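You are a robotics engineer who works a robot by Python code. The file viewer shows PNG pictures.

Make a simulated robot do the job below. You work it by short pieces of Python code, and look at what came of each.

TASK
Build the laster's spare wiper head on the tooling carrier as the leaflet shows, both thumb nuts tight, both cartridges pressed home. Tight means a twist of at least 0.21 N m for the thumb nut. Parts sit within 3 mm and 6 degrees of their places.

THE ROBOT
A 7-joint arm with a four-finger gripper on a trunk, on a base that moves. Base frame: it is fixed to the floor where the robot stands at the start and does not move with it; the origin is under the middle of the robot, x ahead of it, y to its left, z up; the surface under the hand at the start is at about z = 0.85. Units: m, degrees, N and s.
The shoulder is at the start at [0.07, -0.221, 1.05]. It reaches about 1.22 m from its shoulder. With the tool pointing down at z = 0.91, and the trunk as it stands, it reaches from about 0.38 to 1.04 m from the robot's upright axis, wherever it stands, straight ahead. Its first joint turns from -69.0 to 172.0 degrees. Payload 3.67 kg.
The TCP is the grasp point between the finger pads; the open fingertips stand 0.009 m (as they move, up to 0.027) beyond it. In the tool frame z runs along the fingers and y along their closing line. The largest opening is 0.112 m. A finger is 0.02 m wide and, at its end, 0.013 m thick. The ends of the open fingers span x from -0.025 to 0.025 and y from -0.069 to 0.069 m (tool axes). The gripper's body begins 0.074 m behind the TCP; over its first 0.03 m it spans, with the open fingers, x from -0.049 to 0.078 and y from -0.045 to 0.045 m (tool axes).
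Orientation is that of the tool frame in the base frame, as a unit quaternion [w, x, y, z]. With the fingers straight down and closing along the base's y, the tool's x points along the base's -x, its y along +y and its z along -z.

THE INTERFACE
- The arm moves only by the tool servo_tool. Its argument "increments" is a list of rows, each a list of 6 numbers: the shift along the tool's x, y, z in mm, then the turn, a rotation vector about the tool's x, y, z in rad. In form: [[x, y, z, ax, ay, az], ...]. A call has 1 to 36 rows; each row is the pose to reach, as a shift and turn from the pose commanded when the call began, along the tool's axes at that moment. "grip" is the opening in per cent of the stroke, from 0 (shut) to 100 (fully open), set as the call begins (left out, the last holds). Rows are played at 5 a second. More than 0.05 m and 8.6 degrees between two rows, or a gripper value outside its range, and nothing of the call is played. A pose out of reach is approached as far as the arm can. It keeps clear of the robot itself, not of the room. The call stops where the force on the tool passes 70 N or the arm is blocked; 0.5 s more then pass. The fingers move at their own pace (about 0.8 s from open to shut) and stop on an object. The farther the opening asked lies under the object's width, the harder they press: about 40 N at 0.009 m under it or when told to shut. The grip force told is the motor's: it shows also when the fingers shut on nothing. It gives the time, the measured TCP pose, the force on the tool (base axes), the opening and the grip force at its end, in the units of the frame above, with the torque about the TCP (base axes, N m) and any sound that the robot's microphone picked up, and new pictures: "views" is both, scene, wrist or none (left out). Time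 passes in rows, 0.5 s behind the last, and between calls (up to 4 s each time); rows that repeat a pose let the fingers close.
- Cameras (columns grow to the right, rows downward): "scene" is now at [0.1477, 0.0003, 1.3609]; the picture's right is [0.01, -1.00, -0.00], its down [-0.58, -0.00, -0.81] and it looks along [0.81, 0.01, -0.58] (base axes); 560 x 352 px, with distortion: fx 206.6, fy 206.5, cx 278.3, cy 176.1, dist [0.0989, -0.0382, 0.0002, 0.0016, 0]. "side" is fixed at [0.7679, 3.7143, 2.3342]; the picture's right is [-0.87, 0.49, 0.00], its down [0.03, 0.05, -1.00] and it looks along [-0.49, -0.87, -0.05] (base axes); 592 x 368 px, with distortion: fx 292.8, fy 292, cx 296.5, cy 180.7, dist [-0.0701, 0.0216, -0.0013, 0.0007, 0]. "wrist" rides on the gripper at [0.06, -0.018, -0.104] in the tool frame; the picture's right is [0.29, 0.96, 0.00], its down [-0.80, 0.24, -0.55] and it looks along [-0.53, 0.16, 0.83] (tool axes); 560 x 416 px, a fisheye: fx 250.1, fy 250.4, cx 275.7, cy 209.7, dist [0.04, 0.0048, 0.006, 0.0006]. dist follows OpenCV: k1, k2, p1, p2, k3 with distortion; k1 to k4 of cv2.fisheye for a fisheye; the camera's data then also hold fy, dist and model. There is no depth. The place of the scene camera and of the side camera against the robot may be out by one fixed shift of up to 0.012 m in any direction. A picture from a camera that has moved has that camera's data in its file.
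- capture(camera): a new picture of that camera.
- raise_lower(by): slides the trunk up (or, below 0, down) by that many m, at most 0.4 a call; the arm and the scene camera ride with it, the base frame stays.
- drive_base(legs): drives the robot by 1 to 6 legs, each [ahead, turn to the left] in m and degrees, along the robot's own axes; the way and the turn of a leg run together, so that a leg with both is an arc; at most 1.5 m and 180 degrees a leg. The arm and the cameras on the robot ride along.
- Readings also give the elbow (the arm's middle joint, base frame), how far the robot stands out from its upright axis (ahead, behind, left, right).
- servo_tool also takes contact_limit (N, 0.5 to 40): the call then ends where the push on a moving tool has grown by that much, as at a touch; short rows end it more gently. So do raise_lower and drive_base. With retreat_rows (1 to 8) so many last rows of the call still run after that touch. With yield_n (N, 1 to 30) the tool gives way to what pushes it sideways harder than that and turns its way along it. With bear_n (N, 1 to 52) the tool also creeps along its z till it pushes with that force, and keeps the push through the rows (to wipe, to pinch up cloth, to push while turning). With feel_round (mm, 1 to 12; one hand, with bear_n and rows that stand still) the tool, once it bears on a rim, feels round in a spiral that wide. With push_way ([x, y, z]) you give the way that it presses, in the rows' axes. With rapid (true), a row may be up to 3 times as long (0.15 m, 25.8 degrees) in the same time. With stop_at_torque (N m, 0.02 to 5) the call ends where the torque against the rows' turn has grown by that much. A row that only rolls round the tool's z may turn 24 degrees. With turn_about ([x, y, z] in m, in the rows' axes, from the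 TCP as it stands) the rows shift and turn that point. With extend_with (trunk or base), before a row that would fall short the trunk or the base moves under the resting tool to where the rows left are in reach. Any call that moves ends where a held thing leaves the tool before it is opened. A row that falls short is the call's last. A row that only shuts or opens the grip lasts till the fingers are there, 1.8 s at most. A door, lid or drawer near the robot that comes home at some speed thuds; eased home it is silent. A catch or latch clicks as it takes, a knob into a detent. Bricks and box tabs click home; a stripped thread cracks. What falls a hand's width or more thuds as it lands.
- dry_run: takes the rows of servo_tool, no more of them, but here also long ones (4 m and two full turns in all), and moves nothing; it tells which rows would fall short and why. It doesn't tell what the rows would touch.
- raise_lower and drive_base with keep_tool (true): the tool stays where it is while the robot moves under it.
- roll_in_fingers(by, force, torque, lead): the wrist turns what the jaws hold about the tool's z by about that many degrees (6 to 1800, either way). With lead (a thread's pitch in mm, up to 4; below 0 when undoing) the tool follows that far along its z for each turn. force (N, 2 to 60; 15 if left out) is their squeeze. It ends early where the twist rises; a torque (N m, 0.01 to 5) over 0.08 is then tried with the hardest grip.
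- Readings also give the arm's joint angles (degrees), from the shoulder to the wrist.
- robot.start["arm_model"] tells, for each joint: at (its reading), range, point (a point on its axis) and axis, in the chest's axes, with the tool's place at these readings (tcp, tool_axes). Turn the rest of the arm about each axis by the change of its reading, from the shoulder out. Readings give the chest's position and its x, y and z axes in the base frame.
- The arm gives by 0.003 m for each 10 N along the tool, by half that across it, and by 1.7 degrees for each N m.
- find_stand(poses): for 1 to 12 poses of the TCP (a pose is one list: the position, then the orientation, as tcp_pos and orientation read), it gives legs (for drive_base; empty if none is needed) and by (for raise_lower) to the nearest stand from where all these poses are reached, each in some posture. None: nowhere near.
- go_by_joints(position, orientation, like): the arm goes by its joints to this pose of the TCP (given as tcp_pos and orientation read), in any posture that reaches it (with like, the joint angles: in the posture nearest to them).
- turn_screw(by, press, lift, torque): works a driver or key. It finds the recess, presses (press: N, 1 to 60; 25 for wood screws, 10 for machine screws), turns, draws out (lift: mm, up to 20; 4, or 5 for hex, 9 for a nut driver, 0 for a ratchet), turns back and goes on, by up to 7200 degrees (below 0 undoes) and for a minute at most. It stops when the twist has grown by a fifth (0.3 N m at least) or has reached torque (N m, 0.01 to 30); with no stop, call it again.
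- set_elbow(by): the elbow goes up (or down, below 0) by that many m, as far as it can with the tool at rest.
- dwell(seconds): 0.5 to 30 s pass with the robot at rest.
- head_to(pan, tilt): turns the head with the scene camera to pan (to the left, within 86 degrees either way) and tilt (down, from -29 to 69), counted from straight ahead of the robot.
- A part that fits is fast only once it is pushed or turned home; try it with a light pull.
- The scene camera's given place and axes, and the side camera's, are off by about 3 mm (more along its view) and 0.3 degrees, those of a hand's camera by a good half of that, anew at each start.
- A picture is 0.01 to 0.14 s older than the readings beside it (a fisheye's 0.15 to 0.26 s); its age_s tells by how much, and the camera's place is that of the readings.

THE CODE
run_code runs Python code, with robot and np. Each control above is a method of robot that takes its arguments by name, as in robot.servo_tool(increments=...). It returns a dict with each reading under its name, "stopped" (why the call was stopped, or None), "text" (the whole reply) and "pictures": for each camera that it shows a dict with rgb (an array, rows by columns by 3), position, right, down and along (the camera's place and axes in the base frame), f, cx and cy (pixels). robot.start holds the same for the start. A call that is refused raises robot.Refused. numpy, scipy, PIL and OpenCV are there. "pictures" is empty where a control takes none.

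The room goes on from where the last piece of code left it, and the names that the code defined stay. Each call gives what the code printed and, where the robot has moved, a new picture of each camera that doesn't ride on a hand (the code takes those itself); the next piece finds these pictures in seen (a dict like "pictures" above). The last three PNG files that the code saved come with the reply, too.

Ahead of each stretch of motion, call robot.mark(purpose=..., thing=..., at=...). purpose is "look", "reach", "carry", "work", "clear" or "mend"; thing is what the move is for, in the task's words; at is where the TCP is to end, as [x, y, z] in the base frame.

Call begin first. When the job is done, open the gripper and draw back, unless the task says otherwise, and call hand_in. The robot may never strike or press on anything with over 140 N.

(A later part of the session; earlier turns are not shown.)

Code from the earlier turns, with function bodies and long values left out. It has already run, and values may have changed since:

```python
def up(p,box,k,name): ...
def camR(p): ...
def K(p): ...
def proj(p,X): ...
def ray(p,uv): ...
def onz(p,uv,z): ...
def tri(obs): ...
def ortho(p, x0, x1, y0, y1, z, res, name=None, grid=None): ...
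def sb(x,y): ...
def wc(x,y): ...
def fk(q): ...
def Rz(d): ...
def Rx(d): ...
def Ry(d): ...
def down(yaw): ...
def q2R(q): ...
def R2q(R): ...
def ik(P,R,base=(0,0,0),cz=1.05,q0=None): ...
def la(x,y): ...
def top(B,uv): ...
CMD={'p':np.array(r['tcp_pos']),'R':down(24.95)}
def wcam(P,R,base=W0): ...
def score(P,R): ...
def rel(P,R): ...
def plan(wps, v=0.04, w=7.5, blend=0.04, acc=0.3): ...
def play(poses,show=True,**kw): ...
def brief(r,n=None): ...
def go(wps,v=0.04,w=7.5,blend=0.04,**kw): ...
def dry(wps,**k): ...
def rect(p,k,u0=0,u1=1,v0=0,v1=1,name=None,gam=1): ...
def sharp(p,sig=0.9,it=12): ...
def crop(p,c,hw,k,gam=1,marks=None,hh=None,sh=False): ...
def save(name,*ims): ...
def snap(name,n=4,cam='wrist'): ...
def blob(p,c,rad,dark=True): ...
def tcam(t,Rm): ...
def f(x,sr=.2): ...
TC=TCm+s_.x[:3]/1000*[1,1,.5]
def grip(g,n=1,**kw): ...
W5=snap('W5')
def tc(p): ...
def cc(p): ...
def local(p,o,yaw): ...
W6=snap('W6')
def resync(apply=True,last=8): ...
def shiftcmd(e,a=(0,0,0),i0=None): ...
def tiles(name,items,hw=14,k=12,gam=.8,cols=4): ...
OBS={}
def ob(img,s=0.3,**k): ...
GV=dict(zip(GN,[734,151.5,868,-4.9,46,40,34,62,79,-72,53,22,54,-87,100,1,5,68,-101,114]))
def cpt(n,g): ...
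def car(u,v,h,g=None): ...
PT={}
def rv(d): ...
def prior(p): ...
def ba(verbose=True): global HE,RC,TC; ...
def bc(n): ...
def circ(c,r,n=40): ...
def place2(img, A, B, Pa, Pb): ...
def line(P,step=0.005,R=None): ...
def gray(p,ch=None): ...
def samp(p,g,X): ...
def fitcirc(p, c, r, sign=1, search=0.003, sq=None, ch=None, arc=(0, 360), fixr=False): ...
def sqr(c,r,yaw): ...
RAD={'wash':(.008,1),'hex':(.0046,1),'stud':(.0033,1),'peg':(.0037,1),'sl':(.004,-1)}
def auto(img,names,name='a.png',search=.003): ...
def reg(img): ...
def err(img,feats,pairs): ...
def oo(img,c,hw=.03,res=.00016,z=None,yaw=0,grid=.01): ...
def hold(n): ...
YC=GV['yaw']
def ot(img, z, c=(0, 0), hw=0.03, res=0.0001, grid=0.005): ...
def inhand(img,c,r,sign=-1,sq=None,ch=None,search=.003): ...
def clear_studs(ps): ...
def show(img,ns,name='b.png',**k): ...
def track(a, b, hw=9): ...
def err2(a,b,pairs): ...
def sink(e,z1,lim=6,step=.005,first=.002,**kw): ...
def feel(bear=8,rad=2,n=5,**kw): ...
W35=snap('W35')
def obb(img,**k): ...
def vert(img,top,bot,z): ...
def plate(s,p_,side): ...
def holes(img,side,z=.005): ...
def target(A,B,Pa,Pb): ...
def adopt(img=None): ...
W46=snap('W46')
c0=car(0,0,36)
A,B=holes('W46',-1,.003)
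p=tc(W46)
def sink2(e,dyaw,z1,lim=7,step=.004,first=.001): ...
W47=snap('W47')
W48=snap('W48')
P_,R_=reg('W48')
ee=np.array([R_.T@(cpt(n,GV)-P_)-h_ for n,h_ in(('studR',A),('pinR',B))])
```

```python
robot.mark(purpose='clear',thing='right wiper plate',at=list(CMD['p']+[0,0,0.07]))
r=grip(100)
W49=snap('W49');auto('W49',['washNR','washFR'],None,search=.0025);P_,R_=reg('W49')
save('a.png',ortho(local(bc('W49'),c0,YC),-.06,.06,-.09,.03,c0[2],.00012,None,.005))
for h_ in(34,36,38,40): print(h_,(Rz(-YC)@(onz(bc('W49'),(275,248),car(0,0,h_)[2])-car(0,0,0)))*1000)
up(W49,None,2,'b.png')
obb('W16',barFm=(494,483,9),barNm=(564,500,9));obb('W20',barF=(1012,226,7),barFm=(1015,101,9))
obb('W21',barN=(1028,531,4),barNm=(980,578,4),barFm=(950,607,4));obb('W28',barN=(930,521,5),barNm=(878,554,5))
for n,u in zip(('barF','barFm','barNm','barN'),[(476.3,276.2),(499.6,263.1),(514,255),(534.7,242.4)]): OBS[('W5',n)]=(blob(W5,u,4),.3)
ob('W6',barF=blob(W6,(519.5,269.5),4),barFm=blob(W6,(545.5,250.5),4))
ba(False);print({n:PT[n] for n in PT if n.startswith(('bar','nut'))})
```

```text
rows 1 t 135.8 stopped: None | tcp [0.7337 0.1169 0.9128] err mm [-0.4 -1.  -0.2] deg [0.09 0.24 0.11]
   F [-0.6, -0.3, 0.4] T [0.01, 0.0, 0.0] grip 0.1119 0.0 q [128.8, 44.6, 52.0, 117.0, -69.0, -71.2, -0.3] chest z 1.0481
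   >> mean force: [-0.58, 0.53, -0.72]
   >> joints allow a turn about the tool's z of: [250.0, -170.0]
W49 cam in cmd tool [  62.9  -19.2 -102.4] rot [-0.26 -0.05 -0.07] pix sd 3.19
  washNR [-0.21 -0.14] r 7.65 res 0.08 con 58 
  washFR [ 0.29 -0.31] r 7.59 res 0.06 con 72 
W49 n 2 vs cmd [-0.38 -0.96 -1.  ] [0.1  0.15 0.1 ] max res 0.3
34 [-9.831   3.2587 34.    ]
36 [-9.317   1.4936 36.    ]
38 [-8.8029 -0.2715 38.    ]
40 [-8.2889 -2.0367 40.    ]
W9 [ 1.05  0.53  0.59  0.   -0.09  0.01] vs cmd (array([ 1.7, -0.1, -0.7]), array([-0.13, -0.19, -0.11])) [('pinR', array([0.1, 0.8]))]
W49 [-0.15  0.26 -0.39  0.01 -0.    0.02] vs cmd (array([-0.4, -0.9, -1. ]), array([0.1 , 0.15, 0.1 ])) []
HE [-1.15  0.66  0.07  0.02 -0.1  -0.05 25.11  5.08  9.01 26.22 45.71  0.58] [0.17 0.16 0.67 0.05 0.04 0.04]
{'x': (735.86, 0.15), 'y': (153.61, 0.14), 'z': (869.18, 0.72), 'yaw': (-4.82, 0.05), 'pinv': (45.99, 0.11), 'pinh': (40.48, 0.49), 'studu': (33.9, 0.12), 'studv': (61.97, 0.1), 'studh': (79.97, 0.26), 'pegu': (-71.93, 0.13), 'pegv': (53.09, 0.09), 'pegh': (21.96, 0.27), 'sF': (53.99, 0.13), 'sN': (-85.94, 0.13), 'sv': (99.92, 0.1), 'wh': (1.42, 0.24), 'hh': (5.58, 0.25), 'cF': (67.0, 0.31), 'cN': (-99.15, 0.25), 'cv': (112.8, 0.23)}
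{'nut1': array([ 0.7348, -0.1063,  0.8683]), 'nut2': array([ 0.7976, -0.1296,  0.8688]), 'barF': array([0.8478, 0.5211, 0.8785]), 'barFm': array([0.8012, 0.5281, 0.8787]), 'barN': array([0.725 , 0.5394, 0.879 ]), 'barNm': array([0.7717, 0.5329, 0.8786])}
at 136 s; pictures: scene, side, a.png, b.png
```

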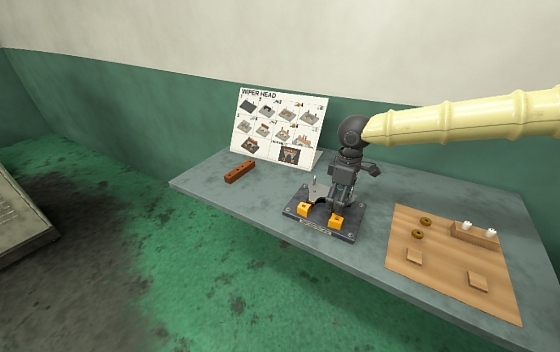

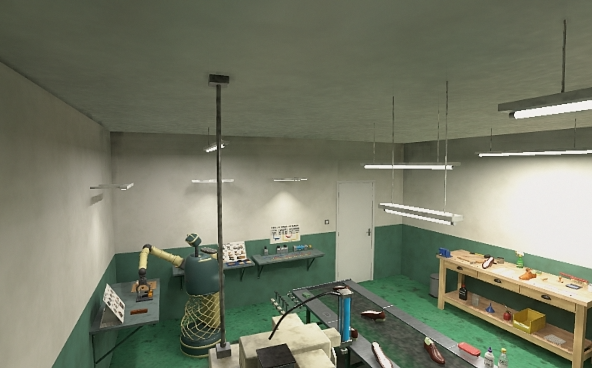

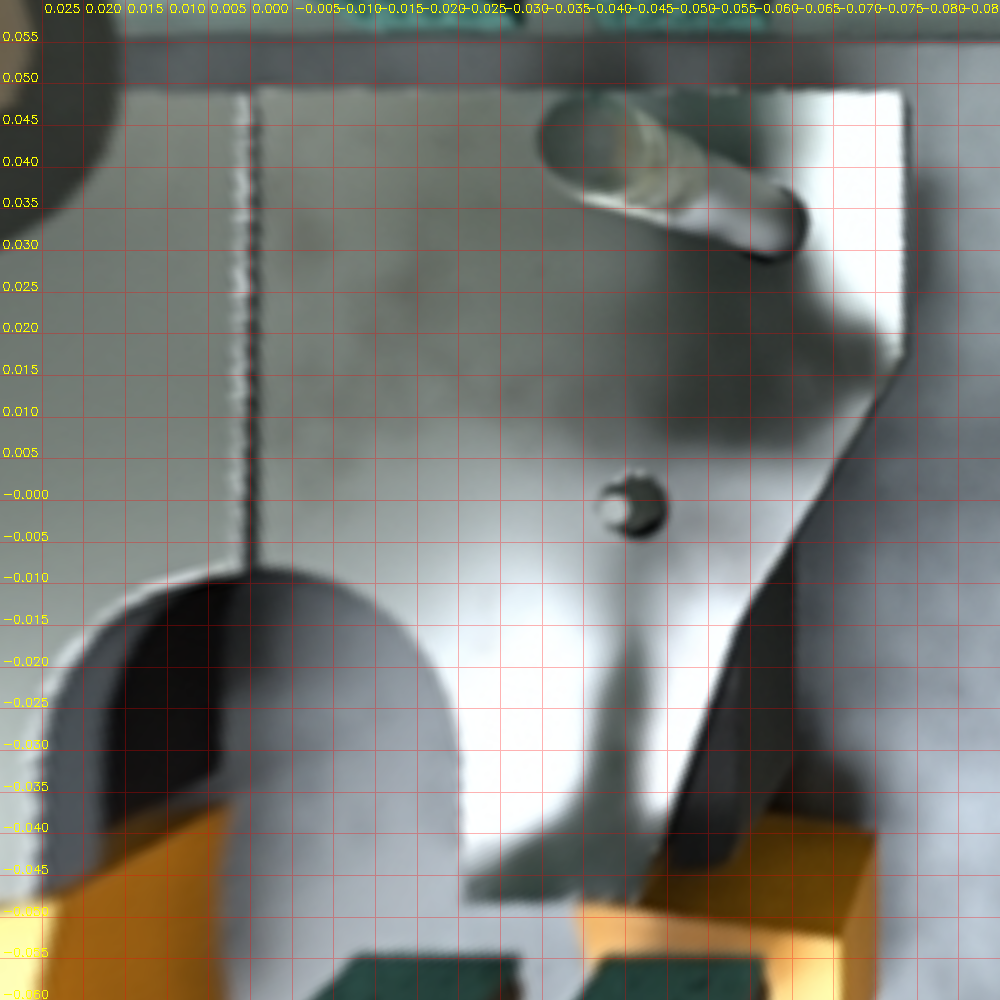

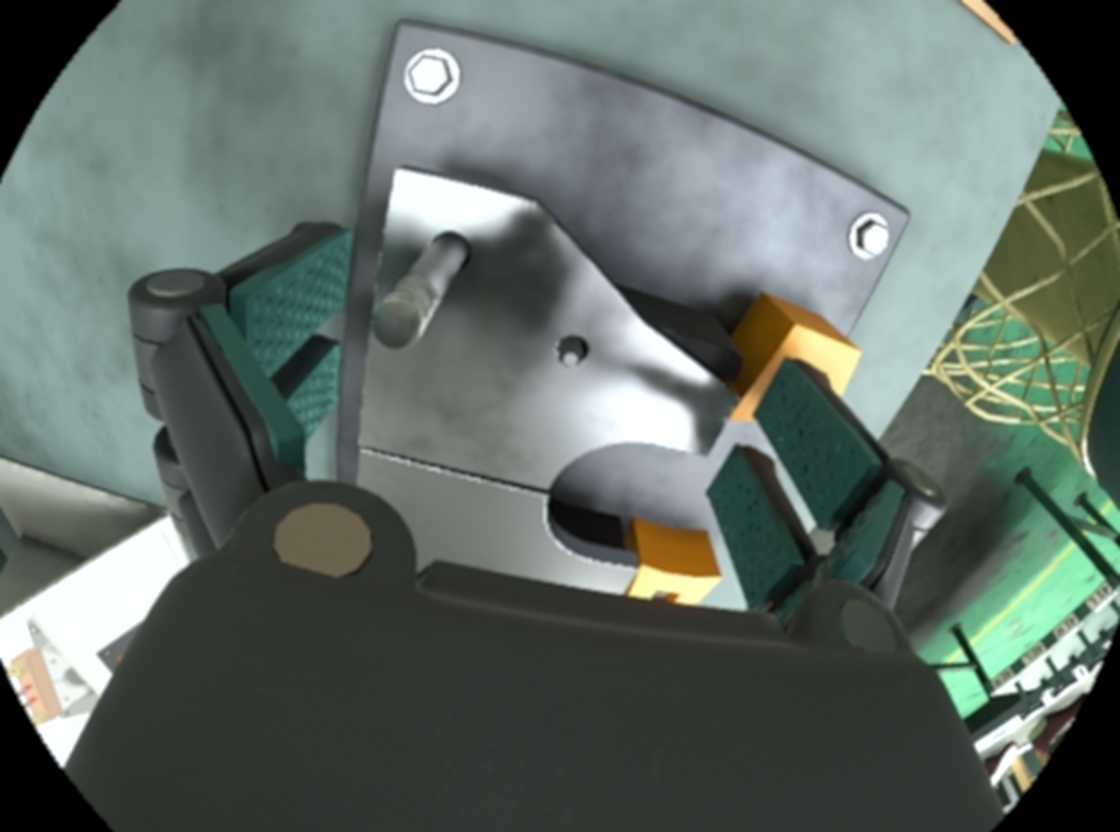

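```python
d=PT['barF']-PT['barN'];yb=np.degrees(np.arctan2(d[1],d[0]));Gb=(PT['barF']+PT['barN'])/2;Gb[2]=0.882;print(yb,Gb,np.linalg.norm(d))
shiftcmd(np.array([-.0003,-.0003,-.001]),np.radians([.1,.1,0]))
robot.mark(purpose='reach',thing='brown heater bar',at=list(Gb))
wp=[(np.r_[CMD['p'][:2],0.995],down(85),0.025,0.03),([0.765,0.36,1.0],down(20),0.08),(Gb+[0,0,0.07],down(yb),0.025),(Gb+[0,0,0.04],down(yb))]
dry(wp)
r=go(wp,w=8.3)
W50=snap('W50');W50=snap('W50');up(W50,None,2,'a.png');save('c.png',ot('W50',.0433,hw=.09,res=.0002,grid=.01))
RAD['barFm']=RAD['barNm']=(.005,-1)
for n,rr in(('barF',.0045),('barFm',.005),('barNm',.005),('barN',.0045)):
    c,r_,res,con=fitcirc(cc(W50),PT[n],rr,-1);print(n,(c-PT[n])*1000,r_,res);OBS[('W50',n)]=(proj(cc(W50),c),.3)
P_,R_=reg('W50');e=R_.T@(Gb-P_);print(e)
```

```text
-8.435152380423112 [0.7864 0.5303 0.882 ] 0.12414795238308024
19 every row is in reach
rows 18 t 139.9 stopped: None | tcp [0.7873 0.5298 0.9212] err mm [ 0.9 -0.5 -0.8] deg [ 0.11 -0.12 -0.05]
   F [0.6, -0.2, 0.3] T [0.02, 0.0, -0.01] grip 0.1119 0.2 q [118.1, -3.9, 48.6, 62.5, -42.7, -71.1, 80.6] chest z 1.0483
   >> joints allow a turn about the tool's z of: [110.0, -260.0]
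W50 cam in cmd tool [  58.9  -19.7 -101.2] rot [-0.16  0.09 -0.05] pix sd 1.58
W50 cam in cmd tool [  58.9  -19.7 -101.2] rot [-0.16  0.09 -0.05] pix sd 1.86
barF [0.3892 0.4817 0.    ] 0.004230207798027651 0.09344827752216114
barFm [-0.1744  0.8125  0.    ] 0.0050371507938725656 0.06524634772929094
barNm [-0.5976  0.7345  0.    ] 0.005137302851502341 0.06941926529205172
barN [-0.8682  1.5983  0.    ] 0.004481033477757643 0.06176718452906063
W50 n 4 vs cmd [ 0.87 -0.84 -1.45] [ 0.08 -0.05  0.13] max res 2.7
[0.001  0.0007 0.0385]
at 140 s; pictures: scene, side, a.png, c.png
```

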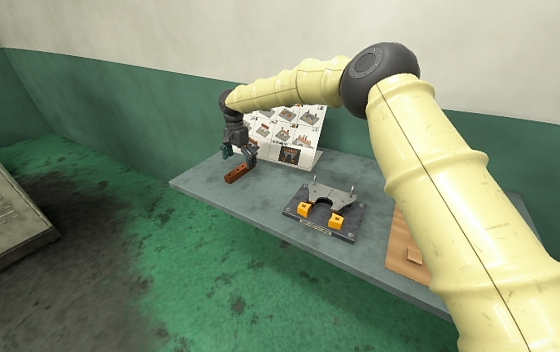

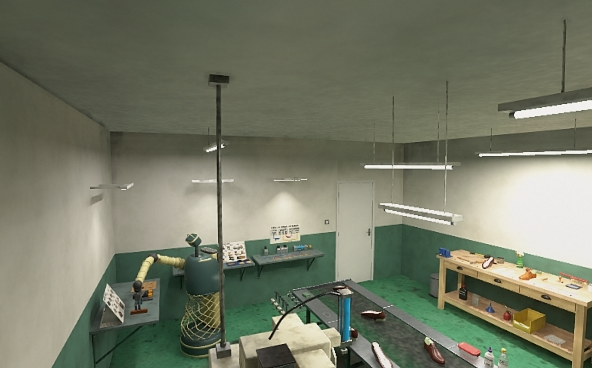

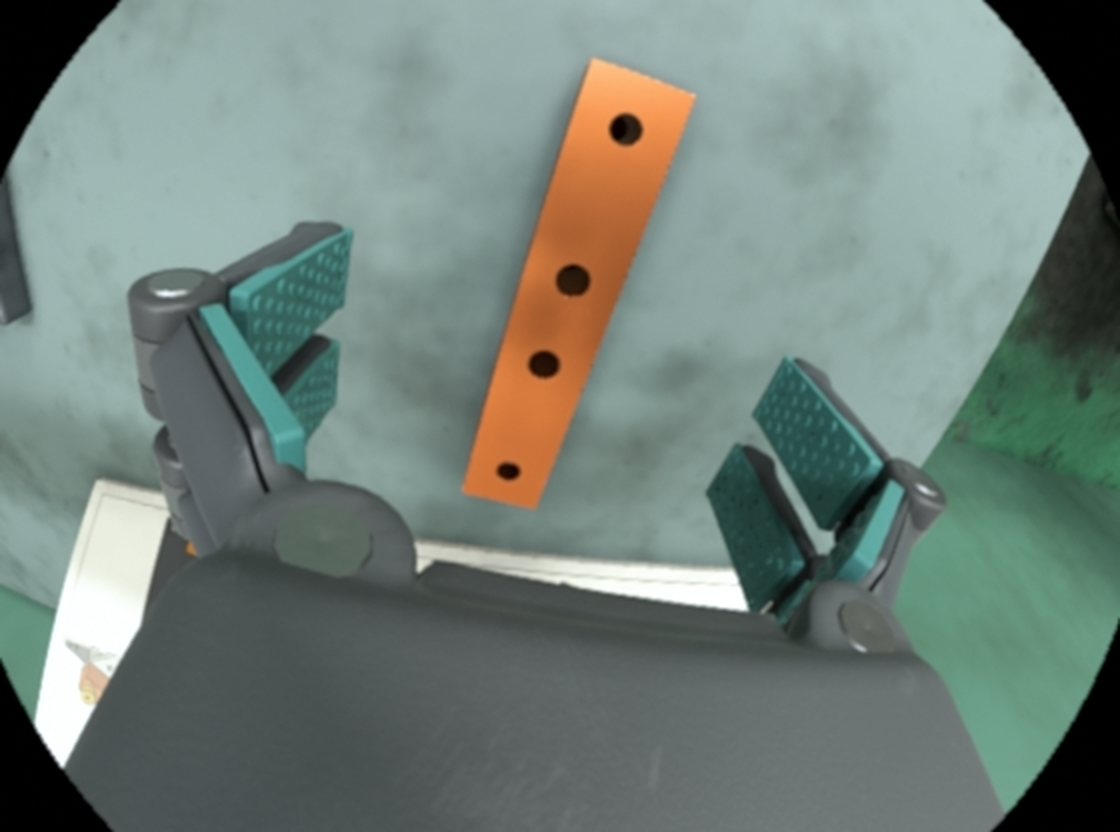

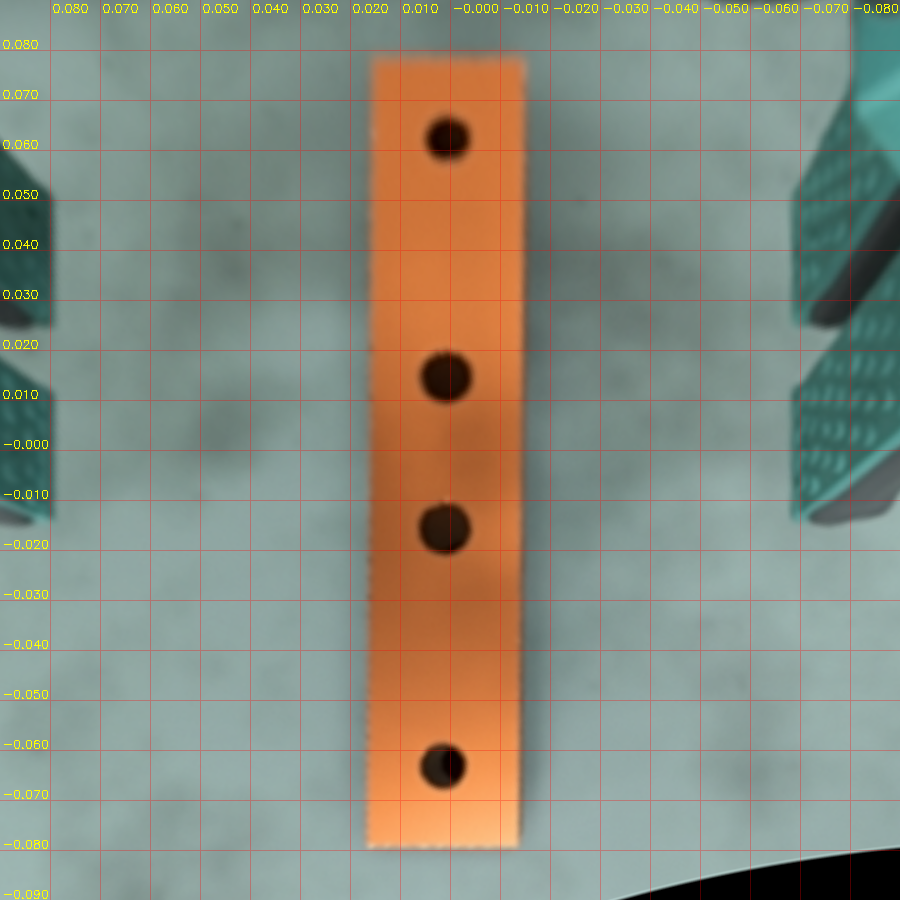

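```python
G=CMD['p']+CMD['R']@np.r_[e[:2]*.7,0];G[2]=0.8835
r=go([(G,down(yb-0.4))],v=0.02,grip=46)
r=grip(0);assert .027<r['grip_width']<.032
snap('W51',2)
def bholes(img,z): return inhand(img,[.062,0,z],.0045),inhand(img,[-.062,0,z],.0045)
A0,B0=bholes('W51',.004);L=np.linalg.norm(A0-B0);zb=(.004-TC[2])*.124/L+TC[2];A0,B0=bholes('W51',zb);print(zb)
Pt,Rt,yw=target(A0,B0,cpt('studR',GV),cpt('studL',GV));Pt=Pt+[0,0,.030];print(Pt,yw);assert abs(yw-85.2)<1.5
robot.mark(purpose='carry',thing='brown heater bar',at=[Pt[0],Pt[1],0.939])
wp=[(np.r_[CMD['p'][:2],0.975],CMD['R'],0.05,0.03),([0.775,0.36,1.025],down(45),0.06),(Pt+[0,0,0.04],Rt,0.025),(Pt+[0,0,0.005],Rt,None,0.02)]
r=go(wp,v=0.035)
W52=snap('W52');up(W52,None,2,'a.png');A,B=bholes('W52',zb)
auto('W52',['washNR','washFR','pegR','pinR'],'c.png',search=.0025);P_,R_=reg('W52')
ee=np.array([R_.T@(cpt(n,GV)-P_)-h_ for n,h_ in(('studR',A),('studL',B))]);print(ee*1000)
S52=snap('S52',3,'scene');save('b.png',crop(S52,(330,195),55,9,.8,hh=45))
```

```text
rows 6 t 141.4 stopped: None | tcp [0.7872 0.5312 0.8848] err mm [1.4 0.4 1.3] deg [ 0.11 -0.12 -0.23]
   F [-1.1, 0.1, -0.2] T [-0.02, -0.04, -0.01] grip 0.0519 0.1 q [116.4, -4.7, 47.1, 62.9, -42.7, -68.6, 81.3] chest z 1.0483
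   >> joints allow a turn about the tool's z of: [100.0, -260.0]
rows 1 t 142.2 stopped: None | tcp [0.7875 0.5307 0.8849] err mm [ 1.7 -0.1  1.4] deg [-0.01 -0.11 -0.23]
   F [0.1, -4.9, 4.0] T [0.04, 0.17, 0.14] grip 0.03 40.1 q [116.4, -4.7, 47.0, 62.8, -42.6, -68.6, 81.3] chest z 1.0483
   >> mean force: [-0.21, -1.02, 0.39]
   >> joints allow a turn about the tool's z of: [100.0, -260.0]
W51 cam in cmd tool [  59.   -17.9 -106.1] rot [-0.16  0.07  0.22] pix sd 4.24
  in hand [61.93 -0.3   4.  ] r 4.42 res 0.07 con 68
  in hand [-60.47  -0.35   4.  ] r 4.15 res 0.09 con 44
  in hand [61.97 -0.07  5.41] r 4.48 res 0.07 con 68
  in hand [-62.03  -0.12   5.41] r 4.21 res 0.09 con 44
0.005414454840652644
[0.7695 0.1508 0.9846] 85.20398690760827
rows 20 t 147.4 stopped: None | tcp [0.7698 0.1511 0.9892] err mm [ 0.3  0.3 -0.4] deg [ 0.33  0.15 -0.15]
   F [0.1, 0.5, -11.5] T [0.0, 0.01, -0.02] grip 0.03 39.5 q [129.7, 41.3, 57.1, 108.1, -63.4, -77.7, -4.9] chest z 1.0497
   >> joints allow a turn about the tool's z of: [240.0, -170.0]
W52 cam in cmd tool [  61.2  -16.6 -105. ] rot [-0.18 -0.21  0.12] pix sd 4.21
  in hand [61.85 -0.03  5.41] r 4.54 res 0.08 con 72
  in hand [-61.98  -0.04   5.41] r 4.18 res 0.08 con 45
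  washNR [-2.15  0.53] r 7.71 res 0.11 con 58 
  washFR [-1.83  0.28] r 7.69 res 0.06 con 56 
  pegR [-2.54  0.91] r 3.74 res 0.05 con 92 
  pinR [1.63 0.33] r 2.3 res 0.28 con 1 LEFT OUT
W52 n 3 vs cmd [ 0.57 -0.39 -0.27] [ 0.32  0.07 -0.04] max res 1.2
[[-0.0165  0.4523 34.3931]
 [-0.1237  0.4889 35.0647]]
crop origin 275 150 k 9
at 147 s; pictures: scene, side, a.png, c.png, b.png
```

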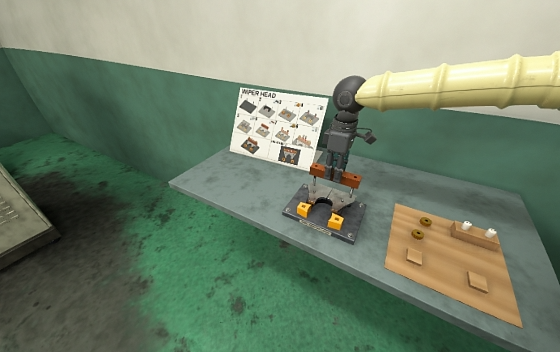

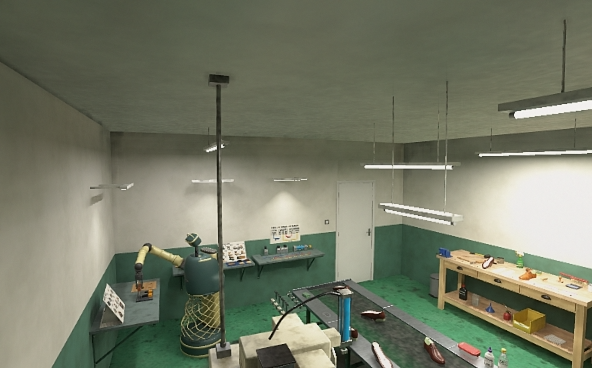

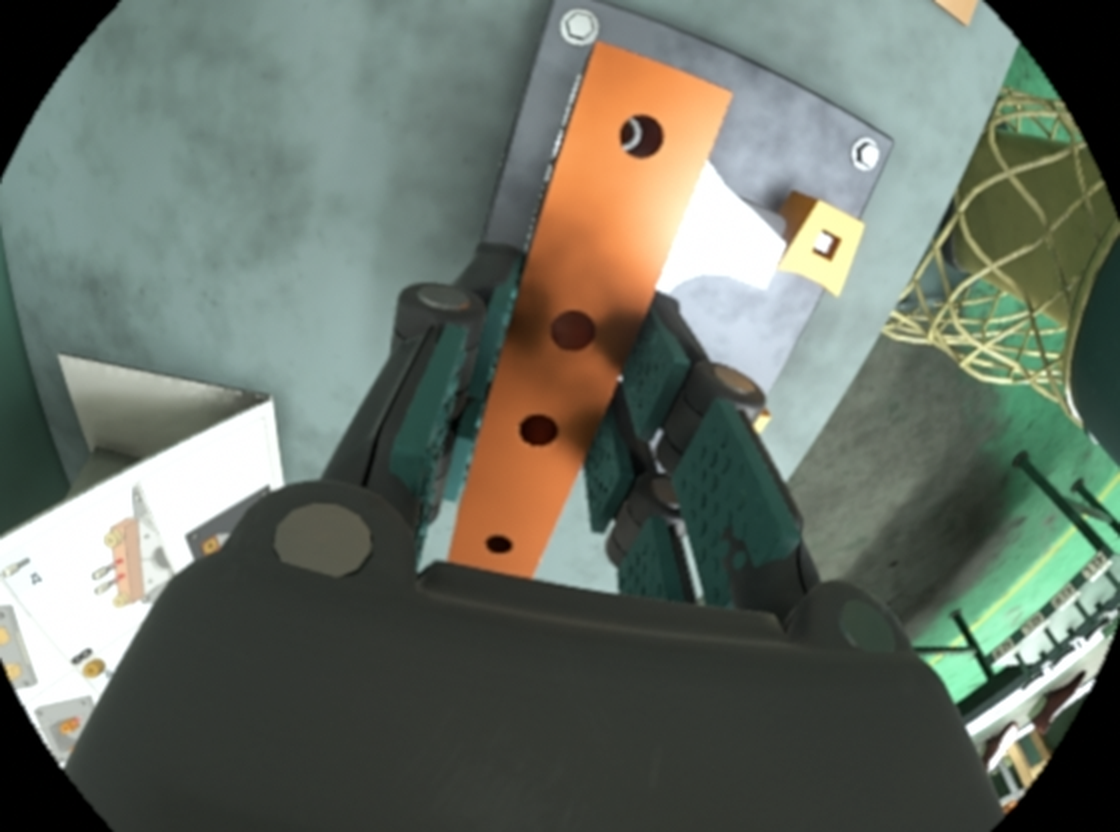

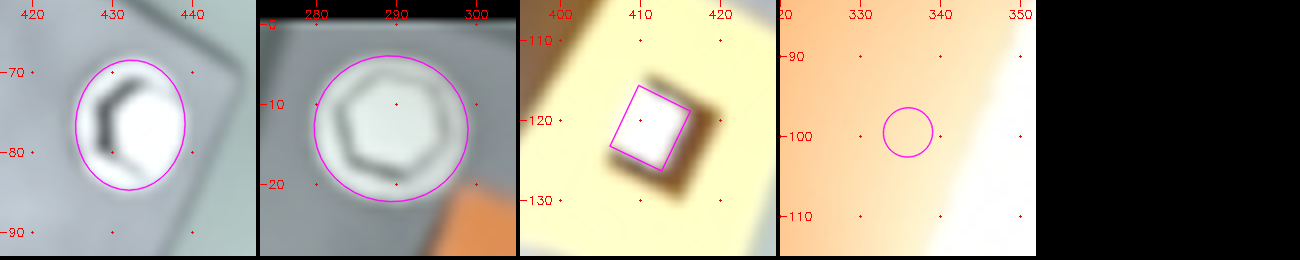

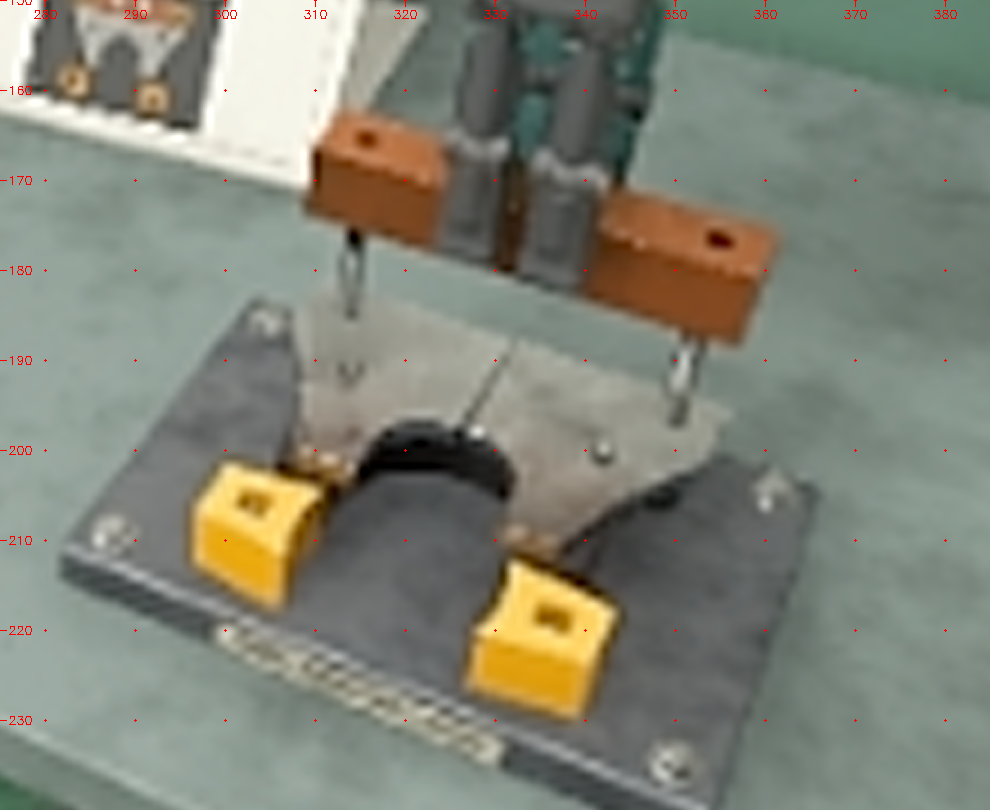

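```python
P1=CMD['p']+CMD['R']@[0,.0002,.001];R1=Rx(-0.25)@CMD['R']
r=play([(P1,R1)]+[(np.r_[P1[:2],z],R1) for z in np.linspace(P1[2],0.933,15)[1:]],contact_limit=12)
W53=snap('W53');up(W53,None,2,'a.png');auto('W53',['washNR','washFR','pegR'],None,search=.0025);P_,R_=reg('W53')
ee=np.array([R_.T@(cpt(n,GV)-P_)-h_ for n,h_ in(('studR',A),('studL',B))]);print(ee*1000)
```

```text
rows 15 t 151.1 stopped: stopped in row 15: the force on the tool changed by as much as was asked; the commanded pose now lies on the row's line, as far along as the tool got | tcp [0.7705 0.1504 0.9406] err mm [ 1.2 -0.4 -0. ] deg [ 0.17 -0.08 -0.15]
   F [-2.4, -0.8, -8.5] T [0.17, 0.0, 0.13] grip 0.03 39.6 q [127.2, 41.1, 55.1, 109.6, -66.4, -74.1, -3.7] chest z 1.0503
   >> joints allow a turn about the tool's z of: [240.0, -170.0]
   >> stopped in row 15: the force on the tool changed by as much as was asked; the commanded pose now lies on the row's line, as far along as the tool got
W53 cam in cmd tool [  61.9  -18.  -105.3] rot [-0.07  0.01  0.08] pix sd 1.23
  washNR [-1.09 -0.44] r 7.73 res 0.08 con 54 
  washFR [-0.7  -0.59] r 7.61 res 0.23 con 44 
  pegR [-1.16 -0.13] r 3.75 res 0.08 con 84 
W53 n 3 vs cmd [ 0.92 -0.52  0.16] [ 0.16 -0.04 -0.05] max res 0.5
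[[ -0.321    0.6629 -13.7143]
 [ -0.4299   0.7305 -13.9063]]
at 151 s; pictures: scene, side, a.png
```

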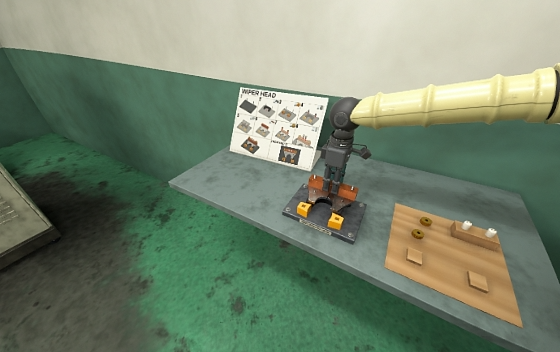

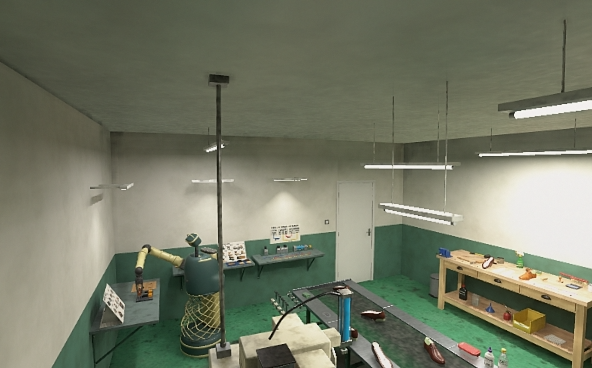

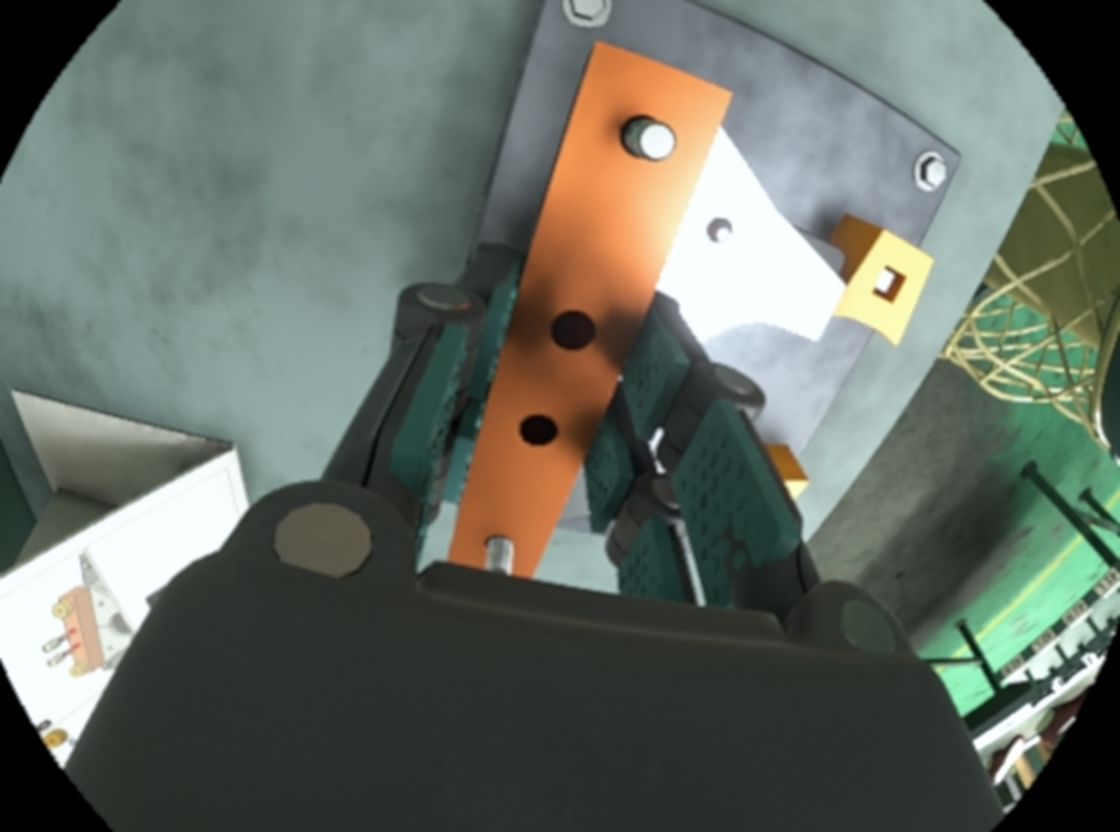

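```python
auto('W53',['studR'],None,search=.002);reg('W53')
robot.mark(purpose='clear',thing='brown heater bar',at=list(CMD['p']+[0,0,0.055]))
r=grip(42)
W54=snap('W54');auto('W54',['washNR','pegR','studR'],None,search=.0025);reg('W54')
for v in(-15,15):
    c,r_,res,con=fitcirc(bc('W54'),car(33.9,v,66),.005,-1);print(Rz(-YC)@(c-car(0,0,0))*1000,r_)
Gn=np.r_[PT['nut1'][:2],0.8825]
robot.mark(purpose='reach',thing='first thumb nut',at=list(Gn))
wp=[(np.r_[CMD['p'][:2],1.0],down(85),0.02,0.03),([0.745,-0.03,0.995],down(85),0.06),(Gn+[0,0,0.06],down(85),0.025),(Gn+[0,0,0.03],down(85))]
r=go(wp)
W55=snap('W55');W55=snap('W55');up(W55,None,2,'a.png');auto('W55',['nut1','nut2'],None);P_,R_=reg('W55');e=R_.T@(PT['nut1']-P_);print(e)
save('b.png',ot('W55',e[2],hw=.025,res=.0001,grid=.005),ot('W55',e[2]+.016,hw=.025,res=.0001,grid=.005))
save('c.png',crop(W35,(53,202),22,14,marks=[circ(PT['nut1'],.0145),circ(PT['nut1']-[0,0,.016],.0145)]) if False else crop(bc('W35'),(53,202),22,14,marks=[circ(PT['nut1'],.014),circ(PT['nut1']-[0,0,.016],.014)]))
```

```text
studR [-0.01 -0.1 ] r 3.03 res 0.08 con 81 
W53 n 4 vs cmd [ 0.92 -0.45  0.15] [ 0.13 -0.04 -0.04] max res 0.7
rows 1 t 152.5 stopped: None | tcp [0.7704 0.1503 0.9402] err mm [ 1.1 -0.5 -0.4] deg [ 0.09  0.01 -0.15]
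   F [1.4, 0.2, -1.2] T [-0.03, 0.0, 0.0] grip 0.0466 0.1 q [127.2, 41.0, 54.9, 109.6, -66.4, -74.0, -3.7] chest z 1.0505
   >> mean force: [-0.39, -0.36, -1.35]
   >> joints allow a turn about the tool's z of: [240.0, -170.0]
W54 cam in cmd tool [  62.1  -17.9 -104.8] rot [-0.08  0.02  0.08] pix sd 1.21
  washNR [-0.58 -0.5 ] r 7.7 res 0.1 con 53 
  pegR [-0.66 -0.25] r 3.74 res 0.08 con 84 
  studR [-0.33 -0.36] r 3.01 res 0.07 con 77 
W54 n 3 vs cmd [ 0.39 -0.34 -0.2 ] [ 0.07 -0.   -0.06] max res 0.4
[ 34.6214 -15.3723  66.    ] 0.005178266568531616
[34.6515 14.5204 66.    ] 0.005027963519392171
rows 13 t 155.4 stopped: None | tcp [ 0.7341 -0.1064  0.911 ] err mm [-0.7 -0.1 -1.5] deg [ 0.08 -0.08  0.06]
   F [0.0, 0.0, -0.1] T [0.01, 0.0, 0.01] grip 0.0466 0.0 q [139.4, 73.8, 45.2, 126.0, -78.2, -85.5, -13.6] chest z 1.0498
   >> joints allow a turn about the tool's z of: [180.0, -160.0]
W55 cam in cmd tool [  61.4  -17.3 -103. ] rot [-0.03  0.1  -0.07] pix sd 2.29
W55 cam in cmd tool [  61.4  -17.3 -103. ] rot [-0.03  0.1  -0.07] pix sd 1.43
  nut1 [-2.34 -0.13] r 3.97 res 0.05 con 58 
  nut2 [-2.89 -0.55] r 3.92 res 0.04 con 86 
W55 n 2 vs cmd [ 1.74 -0.21 -0.46] [ 0.02 -0.07  0.12] max res 1.4
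[-0.      0.0018  0.0438]
crop origin 31 180 k 14
at 155 s; pictures: scene, side, a.png, b.png, c.png
```

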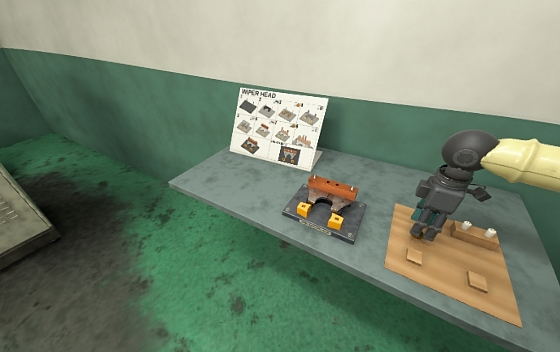

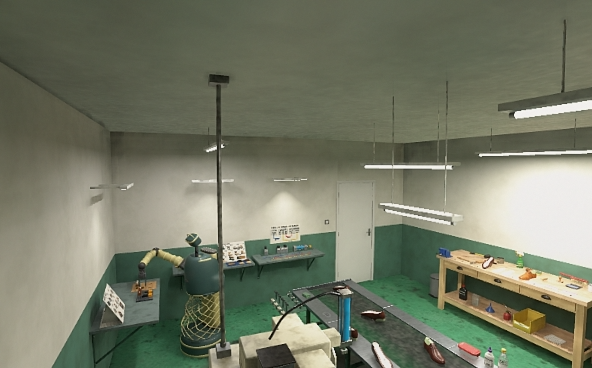

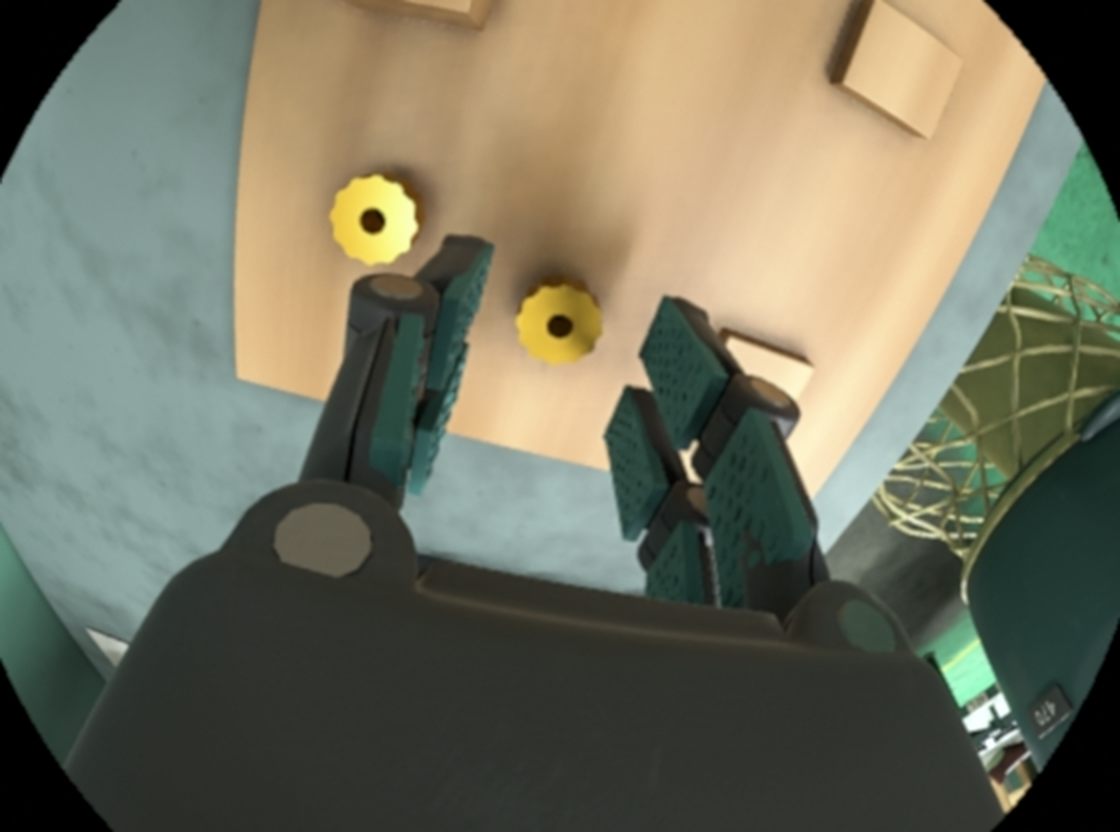

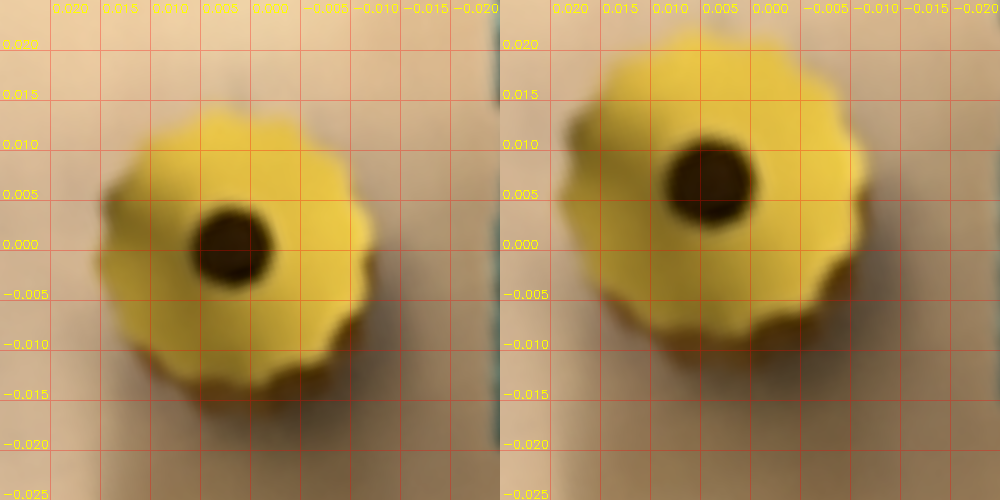

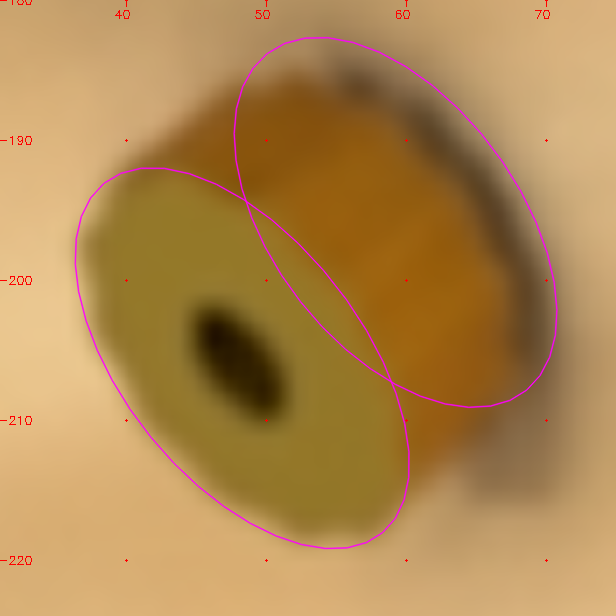

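```python
G=CMD['p']+CMD['R']@np.r_[e[:2]*.8,0];G[2]=0.8818
r=go([(G,down(91))],v=0.02)
r=grip(0);assert .022<r['grip_width']<.03
snap('W56',2);hn_=inhand('W56',[0,0,.0135],.004)
Pt=cpt('studL',GV)+[0,0,0.031]
robot.mark(purpose='carry',thing='first thumb nut',at=list(Pt))
wp=[(np.r_[CMD['p'][:2],0.975],CMD['R'],0.05,0.03),([0.75,0.04,1.02],down(120),0.06),(Pt+[0,0,0.035],down(170),0.02),(Pt+[0,0,0.004],down(175),None,0.02)]
dry(wp)
r=go(wp,v=0.035)
W57=snap('W57');up(W57,None,2,'a.png');hn_=inhand('W57',[0,0,.0135],.004)
auto('W57',['washNR','washFR','washFL','washNL','studR'],'c.png',search=.0025)
```

```text
rows 5 t 156.8 stopped: None | tcp [ 0.7339 -0.1058  0.8812] err mm [ 0.5  0.3 -0.6] deg [-0.    0.16 -0.27]
   F [-0.9, -0.2, 0.3] T [-0.05, 0.01, -0.03] grip 0.0466 0.1 q [136.3, 74.0, 45.1, 126.7, -80.6, -83.4, -18.5] chest z 1.0503
   >> joints allow a turn about the tool's z of: [190.0, -150.0]
rows 1 t 157.4 stopped: None | tcp [ 0.7341 -0.1058  0.8814] err mm [ 0.7  0.3 -0.4] deg [ 0.33 -0.48 -0.03]
   F [-0.5, -0.5, 0.4] T [0.0, -0.01, 0.01] grip 0.0252 39.2 q [136.4, 74.3, 45.0, 126.9, -81.0, -83.2, -18.7] chest z 1.0503
   >> mean force: [-0.07, -0.28, 0.22]
   >> joints allow a turn about the tool's z of: [190.0, -150.0]
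W56 cam in cmd tool [  59.8  -17.4 -103.3] rot [ 0.24 -0.16  0.04] pix sd 5.07
  in hand [-0.79 -0.01 13.5 ] r 4.08 res 0.09 con 50
17 every row is in reach
rows 18 t 161.4 stopped: None | tcp [0.7754 0.2137 0.9841] err mm [ 0.6  1.2 -0.1] deg [ 0.12  0.11 -0.16]
   F [-0.7, -0.3, 0.1] T [-0.03, -0.02, 0.02] grip 0.0252 39.3 q [121.8, 36.7, 65.5, 102.6, -66.2, -80.9, -91.4] chest z 1.0506
   >> joints allow a turn about the tool's z of: [320.0, -80.0]
W57 cam in cmd tool [  61.8  -17.5 -104.2] rot [-0.05  0.16  0.26] pix sd 1.18
  in hand [-0.81 -0.04 13.5 ] r 3.96 res 0.11 con 89
  washNR [-2.23  1.09] r 9.12 res 0.65 con 2 LEFT OUT
  washFR [1.16 2.37] r 7.96 res 0.29 con 18 
  washFL [-0.3   0.29] r 7.72 res 0.07 con 55 
  washNL [3.42 1.56] r 8.66 res 0.48 con 3 LEFT OUT
  studR [1.47 1.85] r 2.81 res 0.12 con 10
at 161 s; pictures: scene, side, a.png, c.png
```

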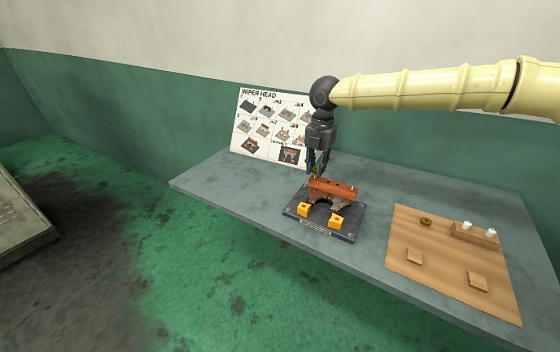

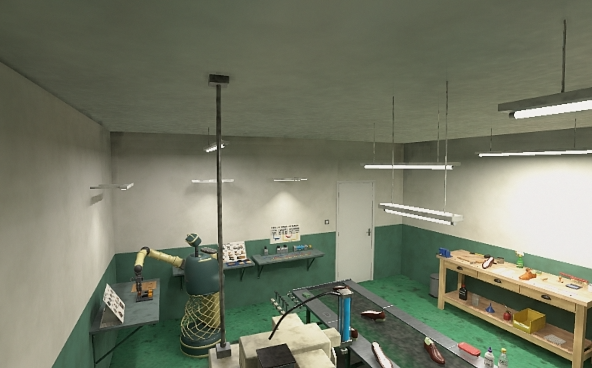

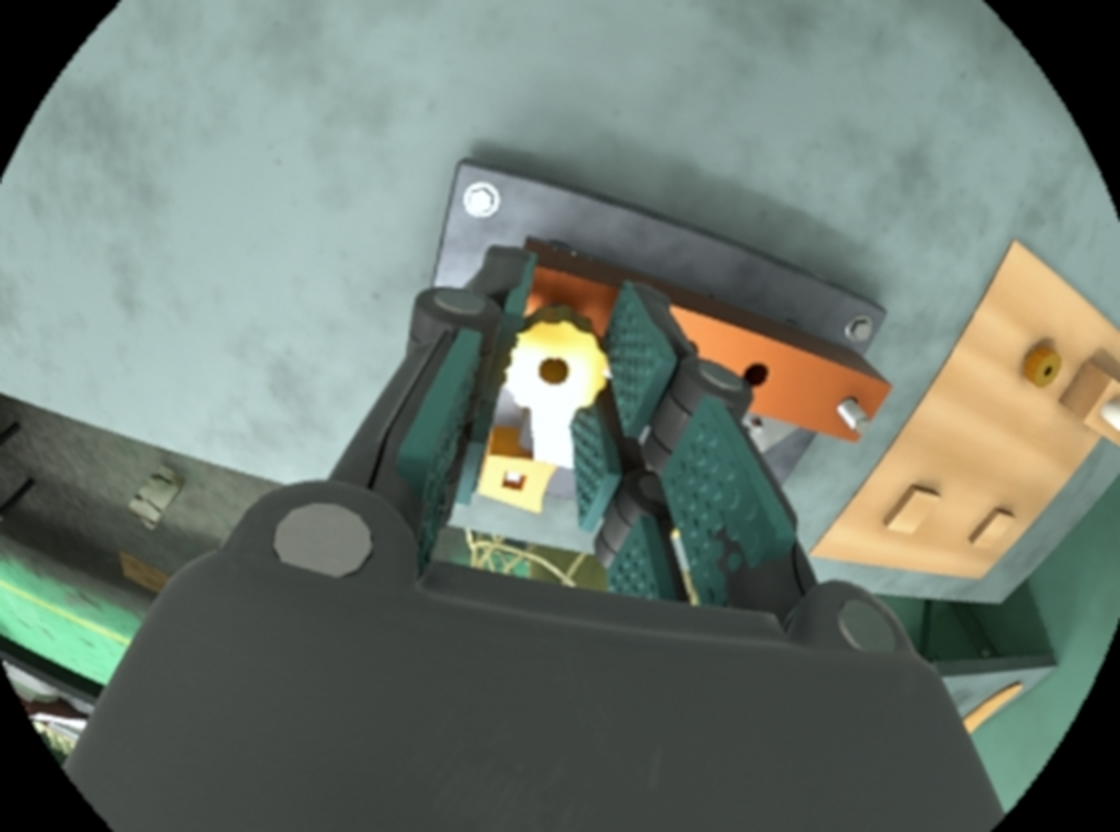

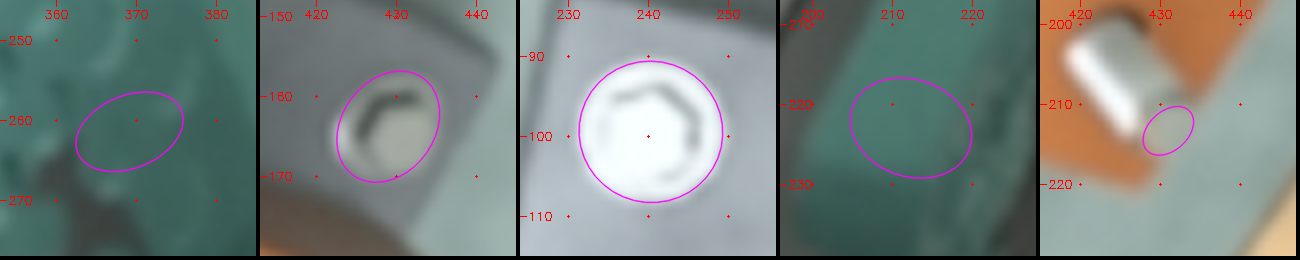

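```python
OBS[('W57','washFR')]=(OBS[('W57','washFR')][0]-[.4,0],.5);P_,R_=reg('W57');hn_=inhand('W57',[0,0,.0127],.004)
e=R_.T@(cpt('studL',GV)-P_)-hn_;print(e*1000);assert np.abs(e[:2]).max()<.0016
r=sink(e*.7,CMD['p'][2]-0.016,lim=5,step=.002,first=.001)
W58=snap('W58');track('W57','W58');P_,R_=reg('W58');print((R_.T@(cpt('studL',GV)-P_)-hn_)*1000);inhand('W58',[0,0,.0127],.004)
```

```text
W57 n 3 vs cmd [ 0.51 -0.11  1.32] [-0.07 -0.02 -0.26] max res 1.7
  in hand [-0.4  -0.16 12.7 ] r 3.93 res 0.12 con 89
[-0.1371  0.0522 23.618 ]
rows 9 t 164.1 stopped: stopped in row 9: the force on the tool changed by as much as was asked; the commanded pose now lies on the row's line, as far along as the tool got | tcp [0.7745 0.2138 0.9672] err mm [-0.2  1.3 -1. ] deg [ 0.    0.11 -0.27]
   F [-1.0, -0.9, -0.1] T [0.0, 0.04, 0.0] grip 0.0252 39.3 q [120.6, 36.9, 65.3, 103.3, -67.4, -80.0, -90.8] chest z 1.0493
   >> joints allow a turn about the tool's z of: [320.0, -80.0]
   >> stopped in row 9: the force on the tool changed by as much as was asked; the commanded pose now lies on the row's line, as far along as the tool got
W58 cam in cmd tool [  61.   -17.1 -103.6] rot [0.01 0.04 0.33] pix sd 3.9
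W58 n 3 vs cmd [ 0.21 -0.31 -0.91] [-0.01  0.03 -0.22] max res 0.7
[ 0.2634 -0.1721  5.3877]
  in hand [-0.28 -0.02 12.7 ] r 4.08 res 0.08 con 86
at 164 s; pictures: scene, side
```

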